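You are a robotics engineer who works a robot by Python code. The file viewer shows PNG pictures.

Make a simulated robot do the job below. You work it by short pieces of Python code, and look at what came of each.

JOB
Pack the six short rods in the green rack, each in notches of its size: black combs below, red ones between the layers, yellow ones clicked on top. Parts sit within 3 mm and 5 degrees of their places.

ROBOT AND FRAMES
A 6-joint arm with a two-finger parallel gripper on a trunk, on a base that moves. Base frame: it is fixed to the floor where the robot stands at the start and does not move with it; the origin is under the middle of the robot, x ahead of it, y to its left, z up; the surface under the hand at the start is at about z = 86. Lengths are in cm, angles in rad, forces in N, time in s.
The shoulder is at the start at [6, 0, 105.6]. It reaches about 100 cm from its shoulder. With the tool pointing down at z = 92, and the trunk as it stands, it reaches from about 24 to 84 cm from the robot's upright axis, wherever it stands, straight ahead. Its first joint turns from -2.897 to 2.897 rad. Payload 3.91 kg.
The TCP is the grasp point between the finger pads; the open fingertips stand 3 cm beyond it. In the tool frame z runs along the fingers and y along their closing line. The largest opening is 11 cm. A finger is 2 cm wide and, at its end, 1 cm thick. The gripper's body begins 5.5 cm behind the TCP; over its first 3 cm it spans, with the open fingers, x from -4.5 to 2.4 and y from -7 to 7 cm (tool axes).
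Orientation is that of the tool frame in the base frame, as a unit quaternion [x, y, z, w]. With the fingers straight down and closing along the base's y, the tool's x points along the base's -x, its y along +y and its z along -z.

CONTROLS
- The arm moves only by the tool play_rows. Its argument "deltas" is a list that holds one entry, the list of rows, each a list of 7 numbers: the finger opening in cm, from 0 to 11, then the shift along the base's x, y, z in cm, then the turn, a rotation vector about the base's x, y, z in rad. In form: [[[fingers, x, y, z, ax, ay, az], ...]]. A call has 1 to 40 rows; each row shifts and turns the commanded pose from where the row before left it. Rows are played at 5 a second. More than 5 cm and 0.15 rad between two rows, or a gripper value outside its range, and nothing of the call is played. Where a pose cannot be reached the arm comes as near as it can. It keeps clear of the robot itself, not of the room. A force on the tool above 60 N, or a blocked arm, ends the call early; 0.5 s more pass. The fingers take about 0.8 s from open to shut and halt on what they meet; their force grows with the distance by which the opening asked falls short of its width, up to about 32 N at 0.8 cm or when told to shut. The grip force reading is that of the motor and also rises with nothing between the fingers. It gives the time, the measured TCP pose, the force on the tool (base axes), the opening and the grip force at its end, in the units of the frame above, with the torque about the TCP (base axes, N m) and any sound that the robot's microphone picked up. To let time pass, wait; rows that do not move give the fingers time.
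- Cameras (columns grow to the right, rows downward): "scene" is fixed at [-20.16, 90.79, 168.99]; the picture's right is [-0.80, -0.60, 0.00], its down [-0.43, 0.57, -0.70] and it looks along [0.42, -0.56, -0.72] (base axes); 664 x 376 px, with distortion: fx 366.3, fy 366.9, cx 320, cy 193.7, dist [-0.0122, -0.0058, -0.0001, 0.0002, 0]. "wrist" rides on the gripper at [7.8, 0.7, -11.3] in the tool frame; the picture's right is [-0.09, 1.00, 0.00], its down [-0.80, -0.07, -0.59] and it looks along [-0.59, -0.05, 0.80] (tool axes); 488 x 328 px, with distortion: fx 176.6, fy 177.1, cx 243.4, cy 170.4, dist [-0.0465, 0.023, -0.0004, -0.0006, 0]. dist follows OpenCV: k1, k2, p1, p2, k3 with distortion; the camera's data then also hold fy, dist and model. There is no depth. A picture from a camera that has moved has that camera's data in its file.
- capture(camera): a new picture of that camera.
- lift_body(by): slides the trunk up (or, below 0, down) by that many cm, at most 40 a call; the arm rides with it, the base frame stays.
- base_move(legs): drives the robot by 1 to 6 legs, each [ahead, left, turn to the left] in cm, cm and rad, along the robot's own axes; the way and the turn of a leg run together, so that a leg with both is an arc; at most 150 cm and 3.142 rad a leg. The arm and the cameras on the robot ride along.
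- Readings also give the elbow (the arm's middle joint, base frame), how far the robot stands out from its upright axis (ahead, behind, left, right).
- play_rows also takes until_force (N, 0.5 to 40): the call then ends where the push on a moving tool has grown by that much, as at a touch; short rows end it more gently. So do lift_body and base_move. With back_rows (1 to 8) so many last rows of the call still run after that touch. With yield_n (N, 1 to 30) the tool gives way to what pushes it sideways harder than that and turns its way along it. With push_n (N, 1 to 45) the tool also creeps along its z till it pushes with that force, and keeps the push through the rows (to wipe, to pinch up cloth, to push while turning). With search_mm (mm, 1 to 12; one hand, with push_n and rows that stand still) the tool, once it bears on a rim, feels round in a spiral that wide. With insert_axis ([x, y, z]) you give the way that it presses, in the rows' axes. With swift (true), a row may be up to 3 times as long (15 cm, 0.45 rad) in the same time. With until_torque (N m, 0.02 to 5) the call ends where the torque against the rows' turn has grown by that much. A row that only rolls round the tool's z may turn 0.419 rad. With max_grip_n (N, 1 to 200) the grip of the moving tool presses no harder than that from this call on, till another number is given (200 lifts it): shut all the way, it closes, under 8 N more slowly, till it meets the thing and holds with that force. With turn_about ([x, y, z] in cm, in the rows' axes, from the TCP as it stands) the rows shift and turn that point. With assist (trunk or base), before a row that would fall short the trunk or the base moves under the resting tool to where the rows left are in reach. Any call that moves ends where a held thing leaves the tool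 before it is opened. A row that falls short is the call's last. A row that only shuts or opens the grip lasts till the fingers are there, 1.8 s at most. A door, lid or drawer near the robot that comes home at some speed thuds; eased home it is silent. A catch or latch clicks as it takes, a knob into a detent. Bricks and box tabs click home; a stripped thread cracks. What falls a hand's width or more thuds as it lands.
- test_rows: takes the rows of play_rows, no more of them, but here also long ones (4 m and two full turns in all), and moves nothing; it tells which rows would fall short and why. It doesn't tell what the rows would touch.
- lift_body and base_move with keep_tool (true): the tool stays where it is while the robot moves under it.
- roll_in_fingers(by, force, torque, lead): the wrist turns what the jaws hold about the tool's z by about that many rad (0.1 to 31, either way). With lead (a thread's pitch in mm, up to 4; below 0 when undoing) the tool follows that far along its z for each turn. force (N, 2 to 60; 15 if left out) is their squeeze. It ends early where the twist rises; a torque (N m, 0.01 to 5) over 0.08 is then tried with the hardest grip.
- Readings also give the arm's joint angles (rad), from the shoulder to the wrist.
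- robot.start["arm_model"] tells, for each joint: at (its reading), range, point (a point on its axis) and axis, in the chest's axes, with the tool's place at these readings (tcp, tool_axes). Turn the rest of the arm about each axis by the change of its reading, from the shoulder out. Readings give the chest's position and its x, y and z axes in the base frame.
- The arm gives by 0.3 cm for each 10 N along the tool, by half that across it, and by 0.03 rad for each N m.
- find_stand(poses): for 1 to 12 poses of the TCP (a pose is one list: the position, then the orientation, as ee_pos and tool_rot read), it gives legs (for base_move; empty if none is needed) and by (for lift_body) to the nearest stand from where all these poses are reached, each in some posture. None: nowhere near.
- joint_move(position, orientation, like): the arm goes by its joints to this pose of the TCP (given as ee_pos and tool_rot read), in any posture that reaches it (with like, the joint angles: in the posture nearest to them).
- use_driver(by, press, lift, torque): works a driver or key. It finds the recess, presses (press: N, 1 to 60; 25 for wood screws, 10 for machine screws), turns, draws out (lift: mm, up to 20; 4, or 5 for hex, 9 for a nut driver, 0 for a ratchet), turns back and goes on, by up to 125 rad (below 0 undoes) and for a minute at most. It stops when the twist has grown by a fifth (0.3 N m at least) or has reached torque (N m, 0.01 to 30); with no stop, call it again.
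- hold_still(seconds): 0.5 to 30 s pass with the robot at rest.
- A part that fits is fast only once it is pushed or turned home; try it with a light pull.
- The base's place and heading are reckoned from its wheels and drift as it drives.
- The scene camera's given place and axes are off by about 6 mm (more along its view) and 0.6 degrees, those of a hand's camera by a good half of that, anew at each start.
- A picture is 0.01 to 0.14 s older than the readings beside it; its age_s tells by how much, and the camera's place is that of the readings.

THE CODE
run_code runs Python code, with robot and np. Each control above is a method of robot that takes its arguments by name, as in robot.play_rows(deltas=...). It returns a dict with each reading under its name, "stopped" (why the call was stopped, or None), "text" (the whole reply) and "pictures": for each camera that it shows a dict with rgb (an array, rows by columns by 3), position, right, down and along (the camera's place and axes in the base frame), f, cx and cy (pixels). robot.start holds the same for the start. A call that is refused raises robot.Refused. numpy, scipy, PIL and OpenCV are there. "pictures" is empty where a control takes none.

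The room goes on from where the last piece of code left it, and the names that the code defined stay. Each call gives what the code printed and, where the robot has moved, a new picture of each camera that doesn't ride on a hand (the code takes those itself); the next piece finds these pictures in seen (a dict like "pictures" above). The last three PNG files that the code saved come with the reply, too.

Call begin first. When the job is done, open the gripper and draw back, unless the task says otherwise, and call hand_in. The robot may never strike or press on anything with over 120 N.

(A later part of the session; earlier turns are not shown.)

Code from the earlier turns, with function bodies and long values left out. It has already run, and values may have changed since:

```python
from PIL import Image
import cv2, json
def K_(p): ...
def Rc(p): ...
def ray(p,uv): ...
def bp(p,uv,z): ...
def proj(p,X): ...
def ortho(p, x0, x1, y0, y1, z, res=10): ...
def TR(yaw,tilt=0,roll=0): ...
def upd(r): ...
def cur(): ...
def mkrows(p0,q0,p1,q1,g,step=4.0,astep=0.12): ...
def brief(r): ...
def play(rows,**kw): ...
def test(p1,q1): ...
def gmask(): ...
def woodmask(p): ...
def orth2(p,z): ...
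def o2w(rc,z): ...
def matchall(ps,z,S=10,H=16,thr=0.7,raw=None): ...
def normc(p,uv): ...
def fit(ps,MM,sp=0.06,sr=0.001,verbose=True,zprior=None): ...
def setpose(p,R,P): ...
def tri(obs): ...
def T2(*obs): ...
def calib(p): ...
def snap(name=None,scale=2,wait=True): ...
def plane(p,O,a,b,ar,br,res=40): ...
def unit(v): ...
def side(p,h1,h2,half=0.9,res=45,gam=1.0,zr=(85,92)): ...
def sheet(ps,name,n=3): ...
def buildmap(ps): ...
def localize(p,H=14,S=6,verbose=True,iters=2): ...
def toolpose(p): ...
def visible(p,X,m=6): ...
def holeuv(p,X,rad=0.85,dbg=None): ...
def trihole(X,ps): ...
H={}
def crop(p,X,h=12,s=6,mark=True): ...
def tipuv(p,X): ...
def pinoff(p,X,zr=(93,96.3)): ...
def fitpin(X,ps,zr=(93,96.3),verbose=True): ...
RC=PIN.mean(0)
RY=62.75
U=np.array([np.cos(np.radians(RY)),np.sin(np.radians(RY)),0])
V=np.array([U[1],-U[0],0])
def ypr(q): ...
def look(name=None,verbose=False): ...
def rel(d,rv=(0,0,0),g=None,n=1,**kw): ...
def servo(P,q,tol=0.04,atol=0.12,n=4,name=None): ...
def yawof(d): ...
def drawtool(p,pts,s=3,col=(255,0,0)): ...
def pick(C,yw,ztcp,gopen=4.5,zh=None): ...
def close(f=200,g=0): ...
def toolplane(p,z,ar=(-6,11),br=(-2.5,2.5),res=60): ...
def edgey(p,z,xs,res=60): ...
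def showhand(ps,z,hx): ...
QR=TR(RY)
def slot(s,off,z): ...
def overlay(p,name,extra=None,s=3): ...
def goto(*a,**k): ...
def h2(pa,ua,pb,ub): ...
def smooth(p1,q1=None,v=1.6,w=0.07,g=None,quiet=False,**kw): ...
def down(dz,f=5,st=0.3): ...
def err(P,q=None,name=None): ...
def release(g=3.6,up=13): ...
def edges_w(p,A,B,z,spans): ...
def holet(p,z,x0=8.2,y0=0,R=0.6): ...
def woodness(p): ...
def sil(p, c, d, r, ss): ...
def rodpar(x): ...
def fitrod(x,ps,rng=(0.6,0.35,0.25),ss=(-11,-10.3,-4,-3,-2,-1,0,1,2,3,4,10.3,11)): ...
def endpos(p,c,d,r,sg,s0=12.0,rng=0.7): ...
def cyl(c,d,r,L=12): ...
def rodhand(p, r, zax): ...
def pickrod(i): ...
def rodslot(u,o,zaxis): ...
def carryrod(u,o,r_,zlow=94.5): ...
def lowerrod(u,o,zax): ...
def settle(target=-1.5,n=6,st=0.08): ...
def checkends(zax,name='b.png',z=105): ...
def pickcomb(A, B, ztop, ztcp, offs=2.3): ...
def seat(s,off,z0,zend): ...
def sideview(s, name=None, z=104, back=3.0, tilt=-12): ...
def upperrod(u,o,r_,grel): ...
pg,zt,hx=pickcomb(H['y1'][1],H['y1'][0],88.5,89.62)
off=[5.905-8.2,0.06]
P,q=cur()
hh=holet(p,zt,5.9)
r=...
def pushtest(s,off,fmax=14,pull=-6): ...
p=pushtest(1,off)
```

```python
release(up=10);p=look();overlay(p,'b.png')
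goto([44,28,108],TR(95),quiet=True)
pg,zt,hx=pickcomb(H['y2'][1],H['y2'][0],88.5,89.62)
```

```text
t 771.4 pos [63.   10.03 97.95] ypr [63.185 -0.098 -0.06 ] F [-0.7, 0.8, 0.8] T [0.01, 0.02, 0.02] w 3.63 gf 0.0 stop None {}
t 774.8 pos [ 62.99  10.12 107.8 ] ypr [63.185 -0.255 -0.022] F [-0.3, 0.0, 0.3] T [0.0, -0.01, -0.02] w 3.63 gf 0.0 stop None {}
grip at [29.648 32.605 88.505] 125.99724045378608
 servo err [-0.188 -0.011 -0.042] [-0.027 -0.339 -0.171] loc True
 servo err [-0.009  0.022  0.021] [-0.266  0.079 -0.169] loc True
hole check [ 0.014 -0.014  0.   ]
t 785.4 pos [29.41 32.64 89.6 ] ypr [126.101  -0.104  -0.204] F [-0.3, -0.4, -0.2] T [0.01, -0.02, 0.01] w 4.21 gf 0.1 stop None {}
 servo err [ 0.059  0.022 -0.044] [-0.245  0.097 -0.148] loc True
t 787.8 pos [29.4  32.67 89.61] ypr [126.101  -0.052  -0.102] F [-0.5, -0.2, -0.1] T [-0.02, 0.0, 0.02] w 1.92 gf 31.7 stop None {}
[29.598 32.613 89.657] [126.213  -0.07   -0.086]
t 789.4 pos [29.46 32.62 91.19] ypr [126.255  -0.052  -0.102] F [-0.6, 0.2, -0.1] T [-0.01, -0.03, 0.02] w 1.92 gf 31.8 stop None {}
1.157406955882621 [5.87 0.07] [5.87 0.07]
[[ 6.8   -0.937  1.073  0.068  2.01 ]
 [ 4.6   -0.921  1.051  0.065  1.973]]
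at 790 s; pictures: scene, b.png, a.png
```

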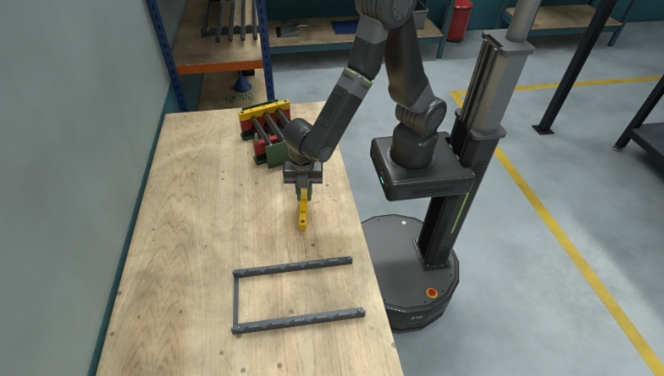

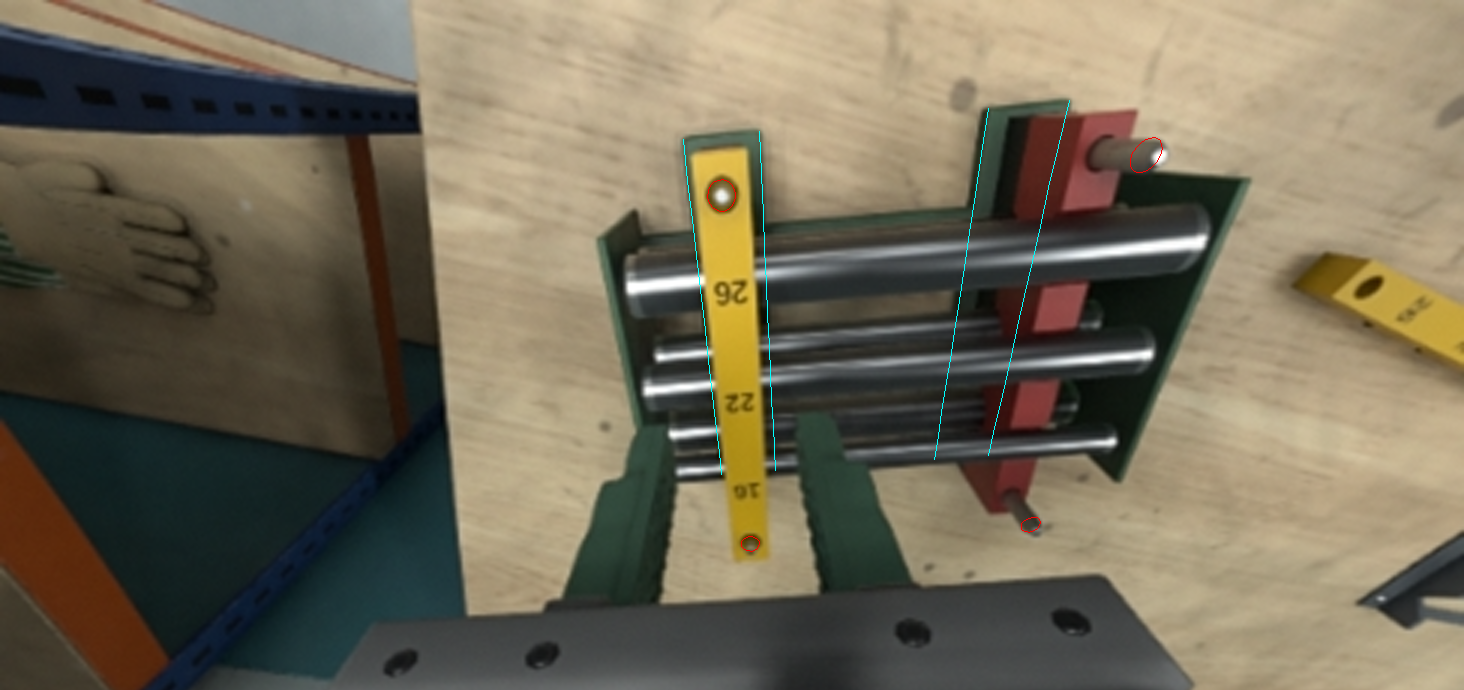

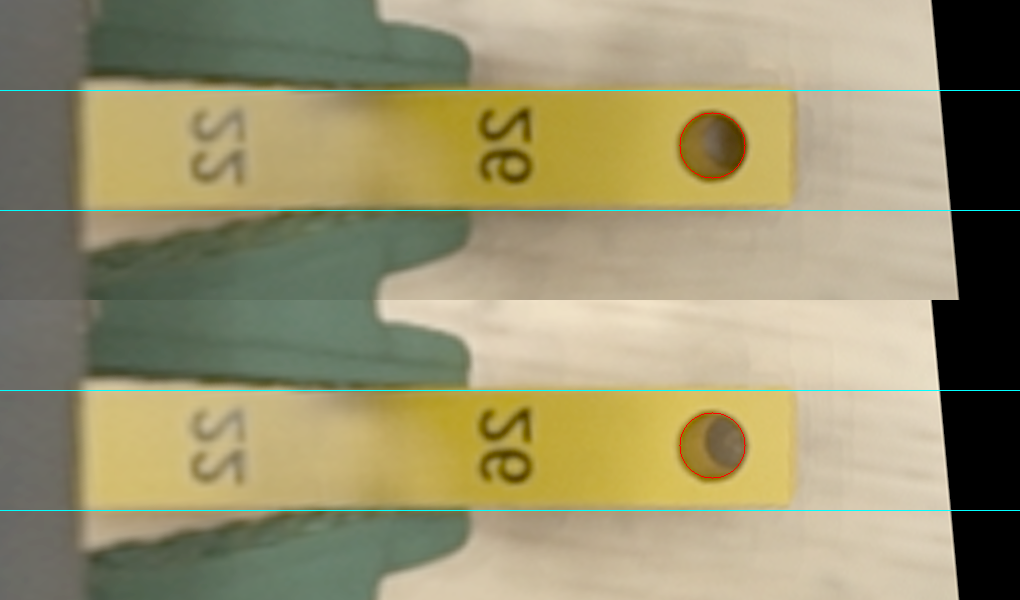

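```python
off=[5.87-8.2,0.065]
P,q=cur();smooth([P[0],P[1],93.5],quiet=True);smooth([30,32,93.5],QR,quiet=True)
smooth([33,30,103],QR,quiet=True);smooth(slot(-1,off,102.9),QR);smooth(slot(-1,off,102.3),QR)
p=servo(slot(-1,off,102.3),QR,tol=0.05,atol=0.27,n=5);overlay(p,'a.png')
hh=holet(p,zt,5.9);print(hh)
r=down(2.5,f=4);p=err(slot(-1,off,99.8))
if not r['stopped']:
    r=down(2.6,f=4,st=.12);p=err(slot(-1,off,97.85))
overlay(p,'b.png')
```

```text
t 801.6 pos [ 49.78  16.91 102.88] ypr [62.772  0.098  0.06 ] F [-0.5, -0.4, -0.8] T [-0.04, -0.02, 0.03] w 1.92 gf 31.4 stop None {}
t 802.5 pos [ 49.67  16.75 102.36] ypr [62.675 -0.451 -0.141] F [0.5, 0.1, -1.5] T [0.0, 0.0, 0.01] w 1.92 gf 31.9 stop None {}
 servo err [0.041 0.129 0.059] [-0.215  0.334  0.11 ] loc True
 servo err [-0.014 -0.03  -0.06 ] [ 0.209 -0.173  0.11 ] loc True
 servo err [0.026 0.009 0.025] [-0.088  0.216  0.109] loc True
[5.87 0.05]
t 807.2 pos [49.74 16.92 99.8 ] ypr [62.675 -0.196 -0.119] F [0.1, -0.4, -0.8] T [0.0, 0.01, -0.02] w 1.92 gf 31.6 stop None {}
 err [-0.032  0.029  0.062] [-0.016  0.143  0.106] F [-0.3, 1.2, -0.6] [-0.03, 0.05, 0.02] True
t 811.9 pos [49.56 16.9  98.  ] ypr [62.675 -0.196 -0.119] F [0.5, 0.3, -0.4] T [0.0, 0.05, 0.01] w 1.92 gf 31.8 stop stopped in row 18: the force on the tool changed by as much as was asked; the commanded pose now lies on the row's line, as far along as the tool got {'heard': 'snap'}
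 err [ 0.046 -0.024 -0.054] [-0.05   0.123  0.125] F [0.1, 0.5, -0.6] [0.0, 0.05, -0.01] True
at 812 s; pictures: scene, a.png, b.png
```

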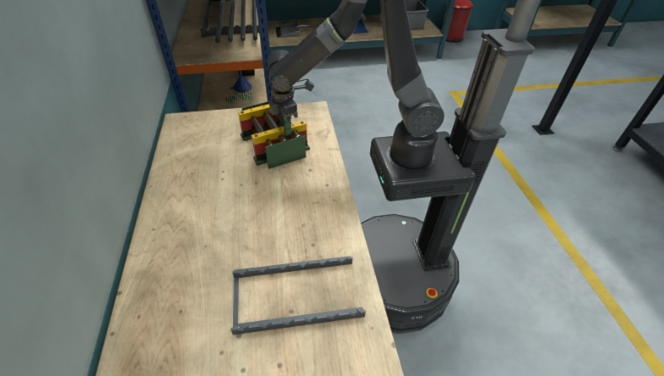

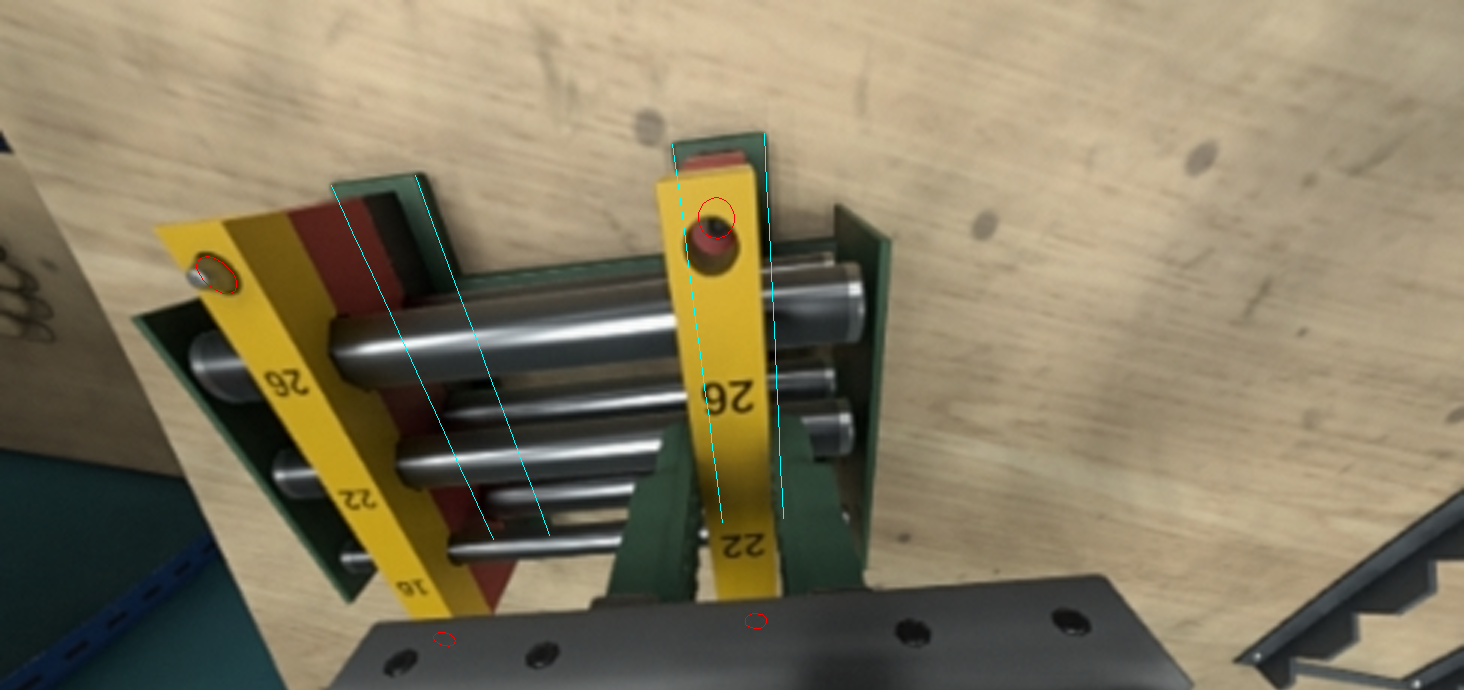

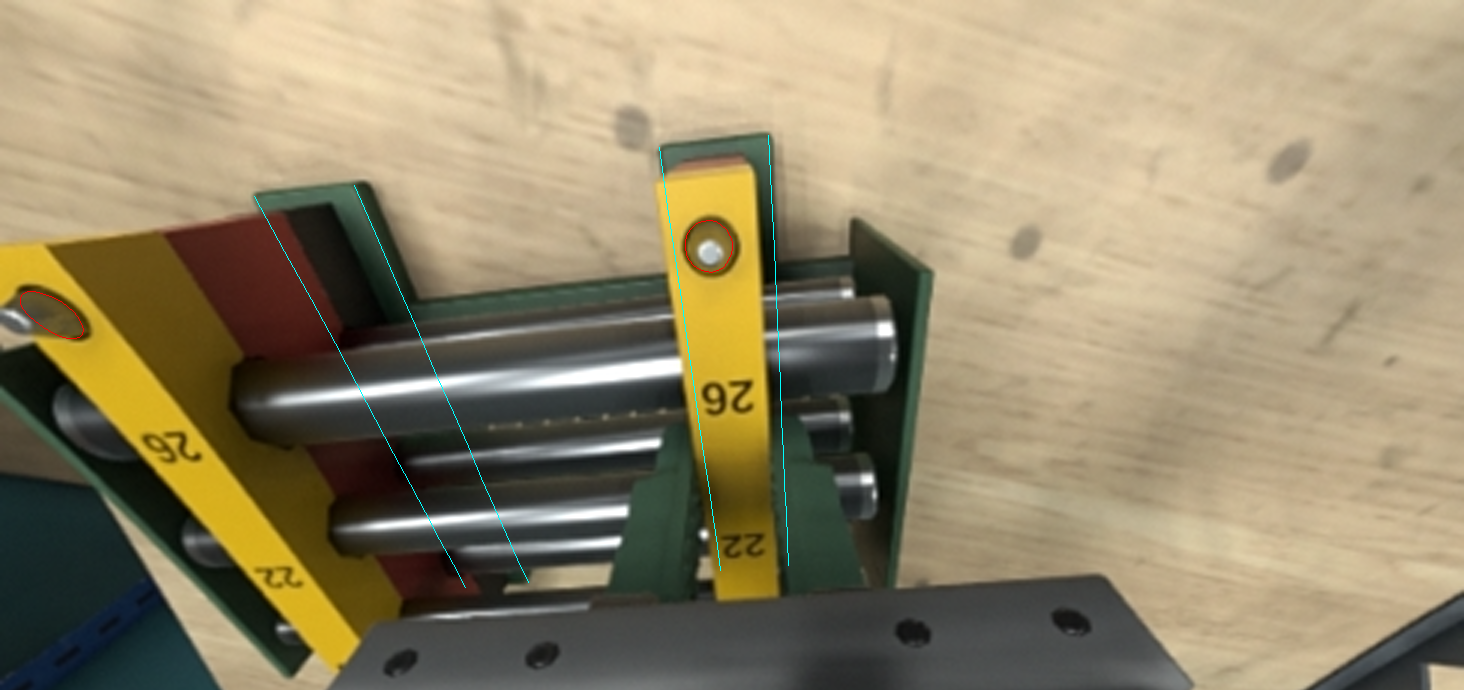

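```python
p=pushtest(-1,off)
release(up=11)
ims=[]
# look at the comb ends from the robot side, to see the seams between the combs
goto(RC-9*U+[0,0,108],TR(RY,-20),g=11,quiet=True);goto(RC-11*U+[0,0,103],TR(RY,-30),quiet=True);p=look('a.png')
im=plane(p,RC-9.4*U,V,[0,0,1],(-11,11),(85.5,98.5),45);im=(255*(im/255.)**.6).astype(np.uint8)
for zz in(87.15,89.7,94.07,96.62):
    for x in range(0,990,15): cv2.line(im,(x,int((98.5-zz)*45)),(x+3,int((98.5-zz)*45)),(0,255,255),1)
Image.fromarray(im).save('b.png')
goto(RC-9*U+[0,0,109],TR(RY,0),quiet=True)
checkends(94.07,'c.png',z=106)
```

```text
push [0.9, -0.3, 2.2] [-0.04, 0.03, -0.04] [49.56, 16.9, 98.0] None None
 push [-0.2, 4.0, 7.0] [-0.05, 0.12, 0.02] [49.57, 16.89, 98.0] None None
 push [0.2, -0.2, 6.5] [-0.03, 0.13, 0.0] [49.56, 16.9, 98.0] None None
 push [0.2, -0.9, 10.4] [-0.01, 0.13, -0.05] [49.56, 16.9, 98.0] None None
 push [1.1, -0.6, 11.4] [-0.22, 0.22, -0.08] [49.56, 16.89, 98.0] None None
 push [0.5, 1.4, 11.3] [-0.23, 0.24, 0.03] [49.56, 16.89, 98.0] None None
 push [-0.8, 1.3, 16.9] [0.15, -0.04, 0.07] [49.55, 16.88, 98.0] None None
 err [ 0.067 -0.007 -0.237] [-0.411  0.455  0.083] F [-0.2, -0.2, 18.3] [-0.1, 0.17, -0.08] True
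[5.84 0.05]
 pull [-1.1, -0.1, 16.2] [0.24, -0.08, 0.08] [49.55, 16.88, 97.99] None None
 pull [-0.7, -1.4, 13.0] [0.14, 0.02, -0.01] [49.55, 16.88, 97.99] None None
 pull [-0.9, -1.0, 10.7] [0.07, 0.01, 0.01] [49.55, 16.88, 98.0] None None
 pull [0.0, 0.3, 7.9] [0.16, -0.01, 0.0] [49.55, 16.88, 98.0] None None
 pull [0.2, -0.6, 6.3] [0.12, -0.06, 0.04] [49.55, 16.88, 98.0] None None
 pull [-0.2, -0.5, 3.4] [0.11, -0.06, -0.01] [49.55, 16.89, 98.0] None None
 pull [-0.4, -0.1, 1.2] [0.15, -0.11, -0.01] [49.56, 16.89, 98.0] None None
 pull [-2.8, 1.2, -2.4] [0.25, -0.27, 0.01] [49.56, 16.89, 98.0] None None
 pull [-3.1, 0.4, -6.0] [0.26, -0.23, 0.03] [49.56, 16.89, 98.0] None None
 pull [-1.8, 3.4, -8.5] [0.03, -0.03, -0.05] [49.57, 16.89, 98.0] None None
 err [ 0.038 -0.016 -0.254] [-0.201  0.     0.151] F [-3.4, 2.3, -5.9] [0.39, -0.33, -0.01] True
[5.85 0.05]
  settle [-1.8, 1.8, -6.7] [0.1, 0.03, -0.04] [49.57, 16.89, 98.0]
  settle [0.7, 3.8, -8.6] [-0.03, 0.03, 0.02] [49.57, 16.89, 98.0]
  settle [-0.5, 1.8, -6.4] [-0.01, 0.02, 0.05] [49.57, 16.89, 98.0]
  settle [0.9, -1.2, -1.5] [0.07, -0.02, -0.05] [49.57, 16.89, 98.0]
  settle [0.7, -0.3, 1.9] [0.12, 0.01, -0.02] [49.57, 16.89, 98.0]
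t 832.4 pos [49.58 16.96 97.92] ypr [62.674 -0.06   0.098] F [0.0, 0.2, -0.1] T [-0.01, 0.02, 0.02] w 3.62 gf 0.0 stop None {}
t 835.6 pos [ 49.67  16.95 108.97] ypr [62.674 -0.06   0.098] F [0.0, 0.4, -0.6] T [0.0, 0.0, 0.01] w 3.62 gf 0.1 stop None {}
at 846 s; pictures: scene, a.png, b.png, c.png
```

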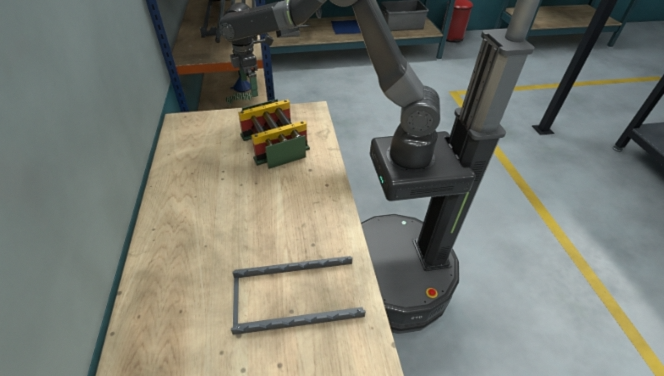

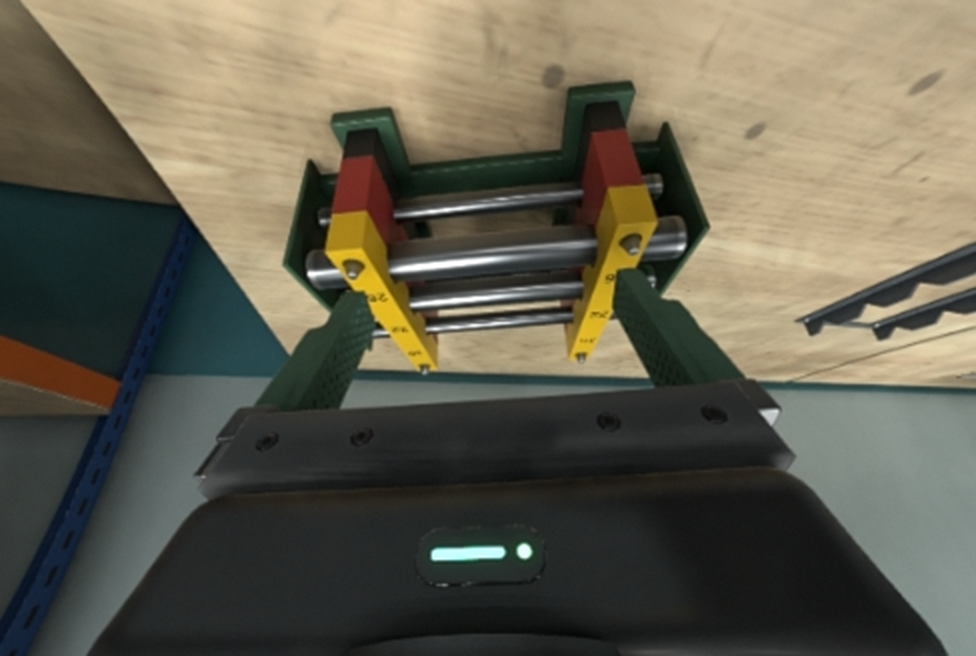

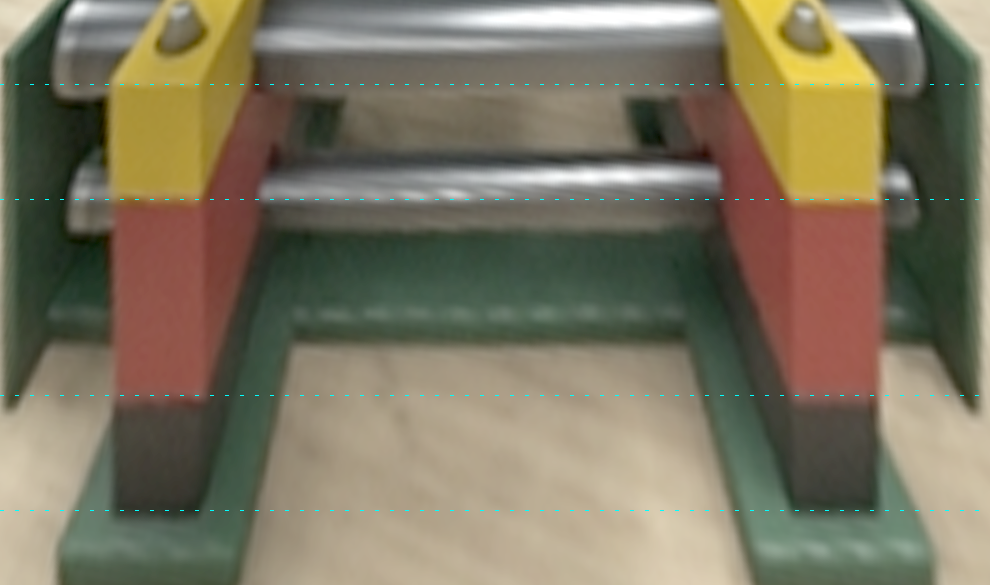

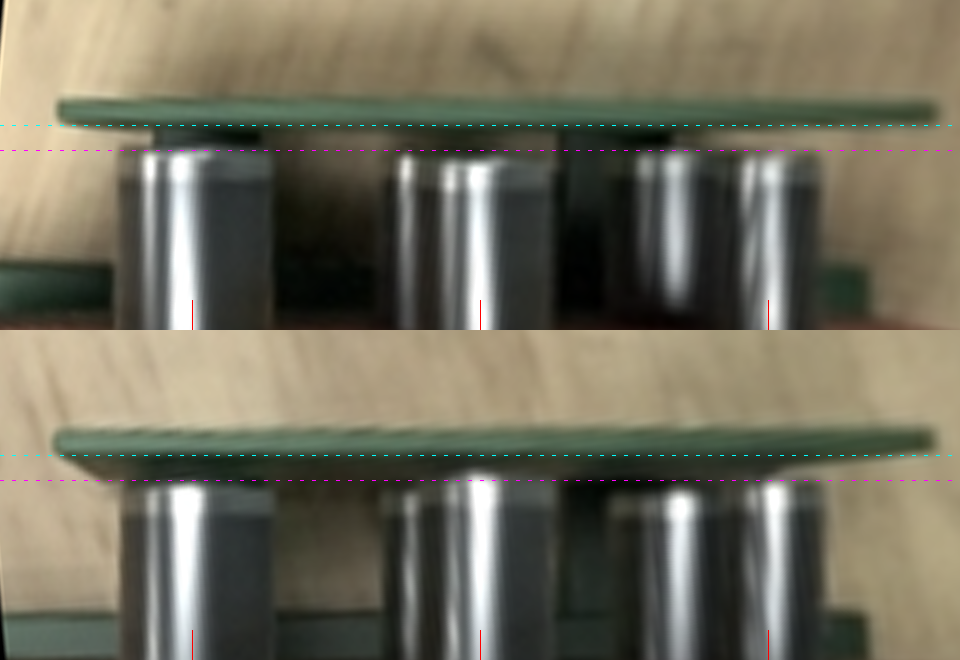

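```python
goto(RC+3*U+[0,0,110],TR(-25),quiet=True);goto(RC+8*U+[0,0,109],TR(RY-180,-5),quiet=True)
test(RC+10*U+[0,0,104],TR(RY-180,-18));goto(RC+10*U+[0,0,104],TR(RY-180,-18));p=look('a.png')
im=plane(p,RC+9.4*U,-V,[0,0,1],(-11,11),(85.5,98.5),45);im=(255*(im/255.)**.6).astype(np.uint8)
for zz in(87.15,89.7,94.07,96.62):
    for x in range(0,990,15): cv2.line(im,(x,int((98.5-zz)*45)),(x+3,int((98.5-zz)*45)),(0,255,255),1)
Image.fromarray(im).save('b.png')
goto(RC+6*U+[0,0,112],TR(RY-180,0),quiet=True);goto([54,18,114],TR(-25),quiet=True);goto([55,22,112],TR(45,10));p=look();overlay(p,'c.png')
goto([38,18,120],TR(45),g=11)
```

```text
every row is in reach
t 853.7 pos [ 61.8   24.24 104.08] ypr [-117.271  -17.985    0.092] F [0.4, -0.2, 0.2] T [0.04, -0.03, 0.03] w 11.02 gf 0.0 stop None {}
t 861.0 pos [ 55.1   22.   111.95] ypr [45.001 10.145  0.103] F [-0.5, 0.0, 0.3] T [-0.05, -0.01, 0.04] w 11.02 gf 0.0 stop None {}
t 863.3 pos [ 37.87  18.1  119.88] ypr [45.029  0.168  0.194] F [-0.6, -0.1, 0.3] T [0.0, 0.04, -0.02] w 11.02 gf 0.1 stop None {}
at 863 s; pictures: scene, a.png, b.png, c.png
```

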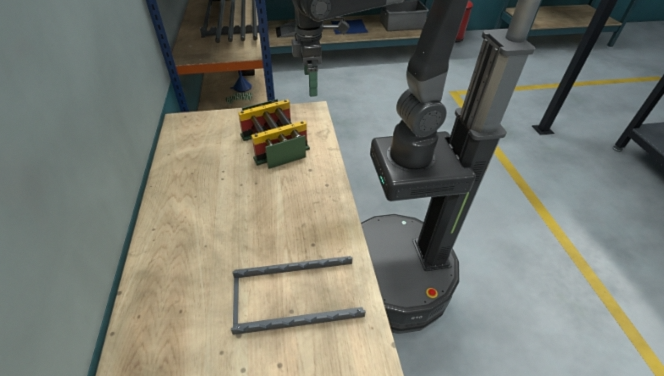

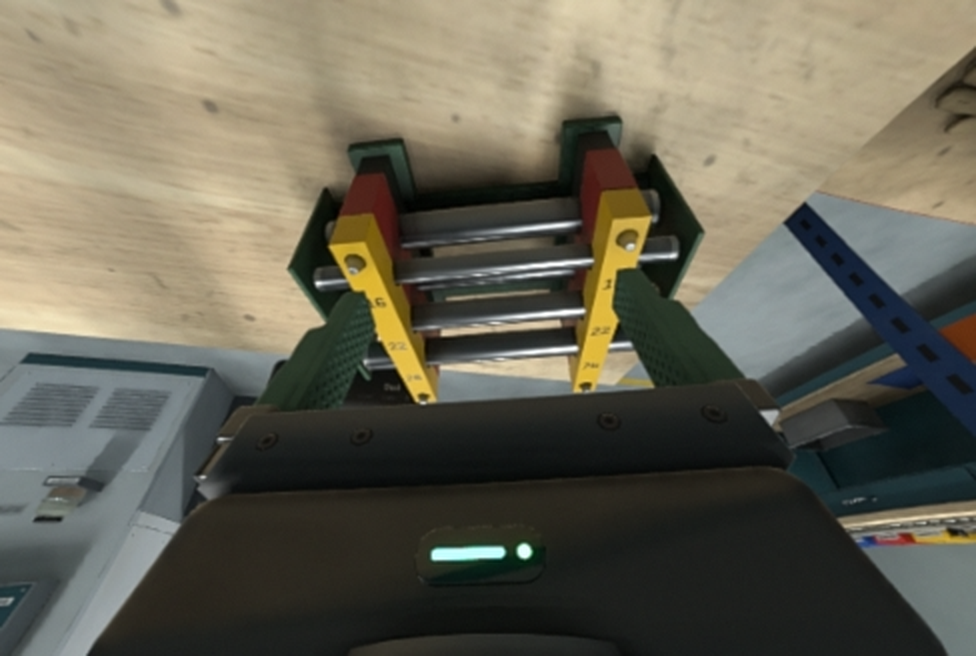

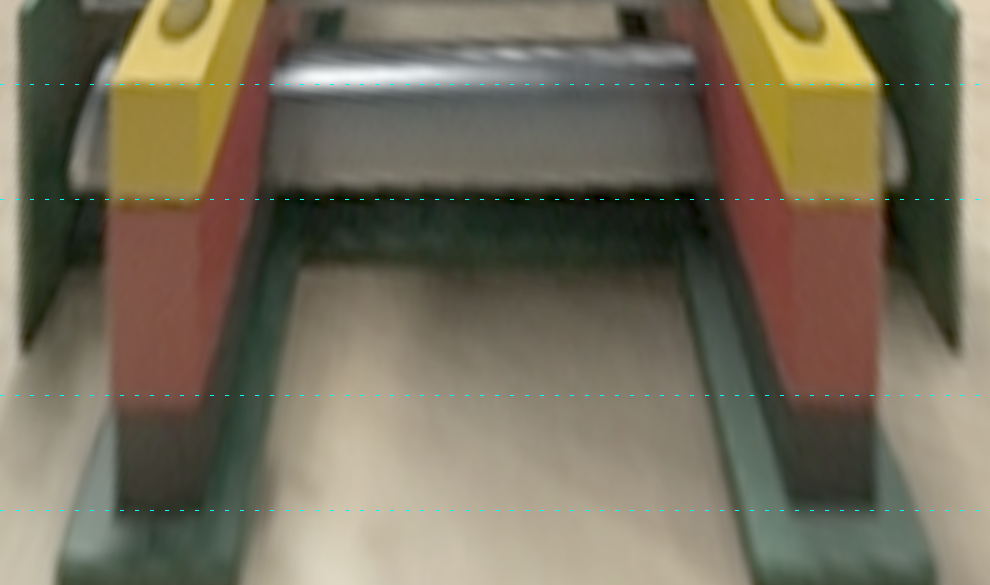

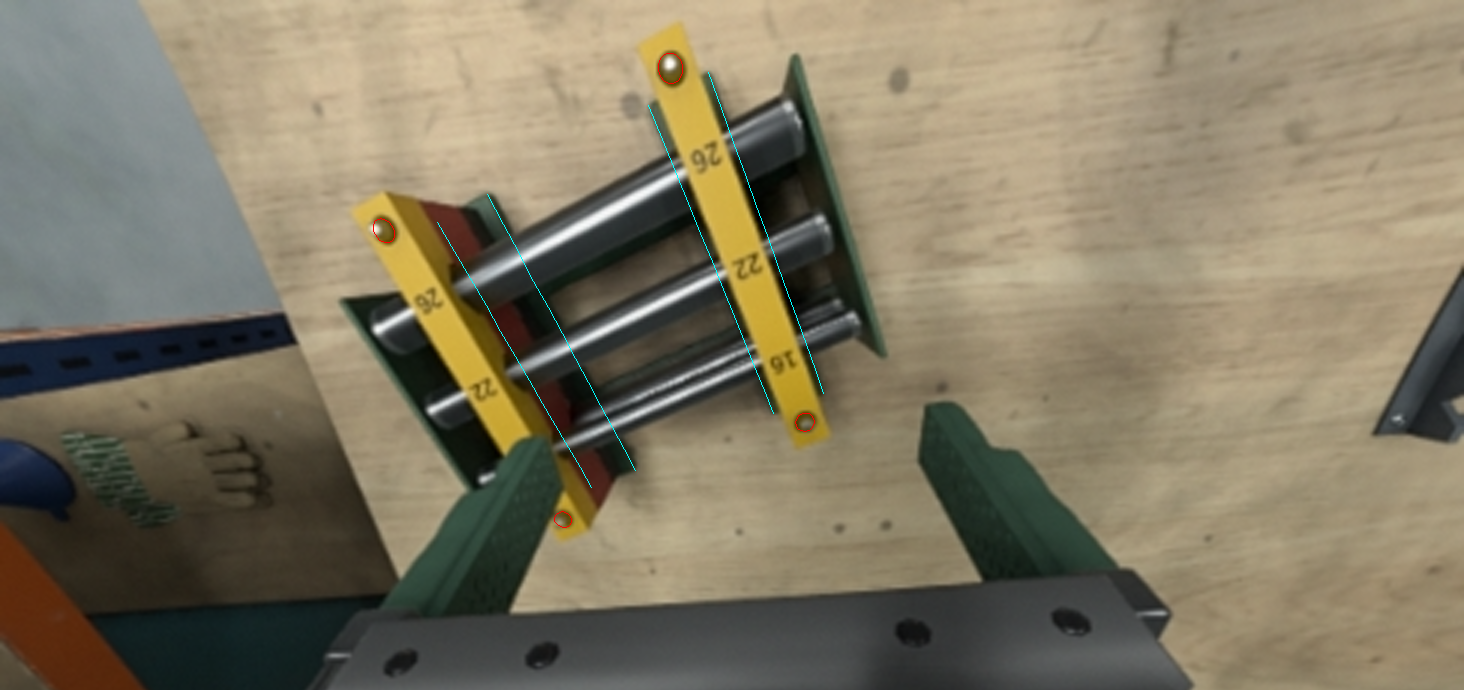

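Request:
hand_in()

```text
Handed in.
```

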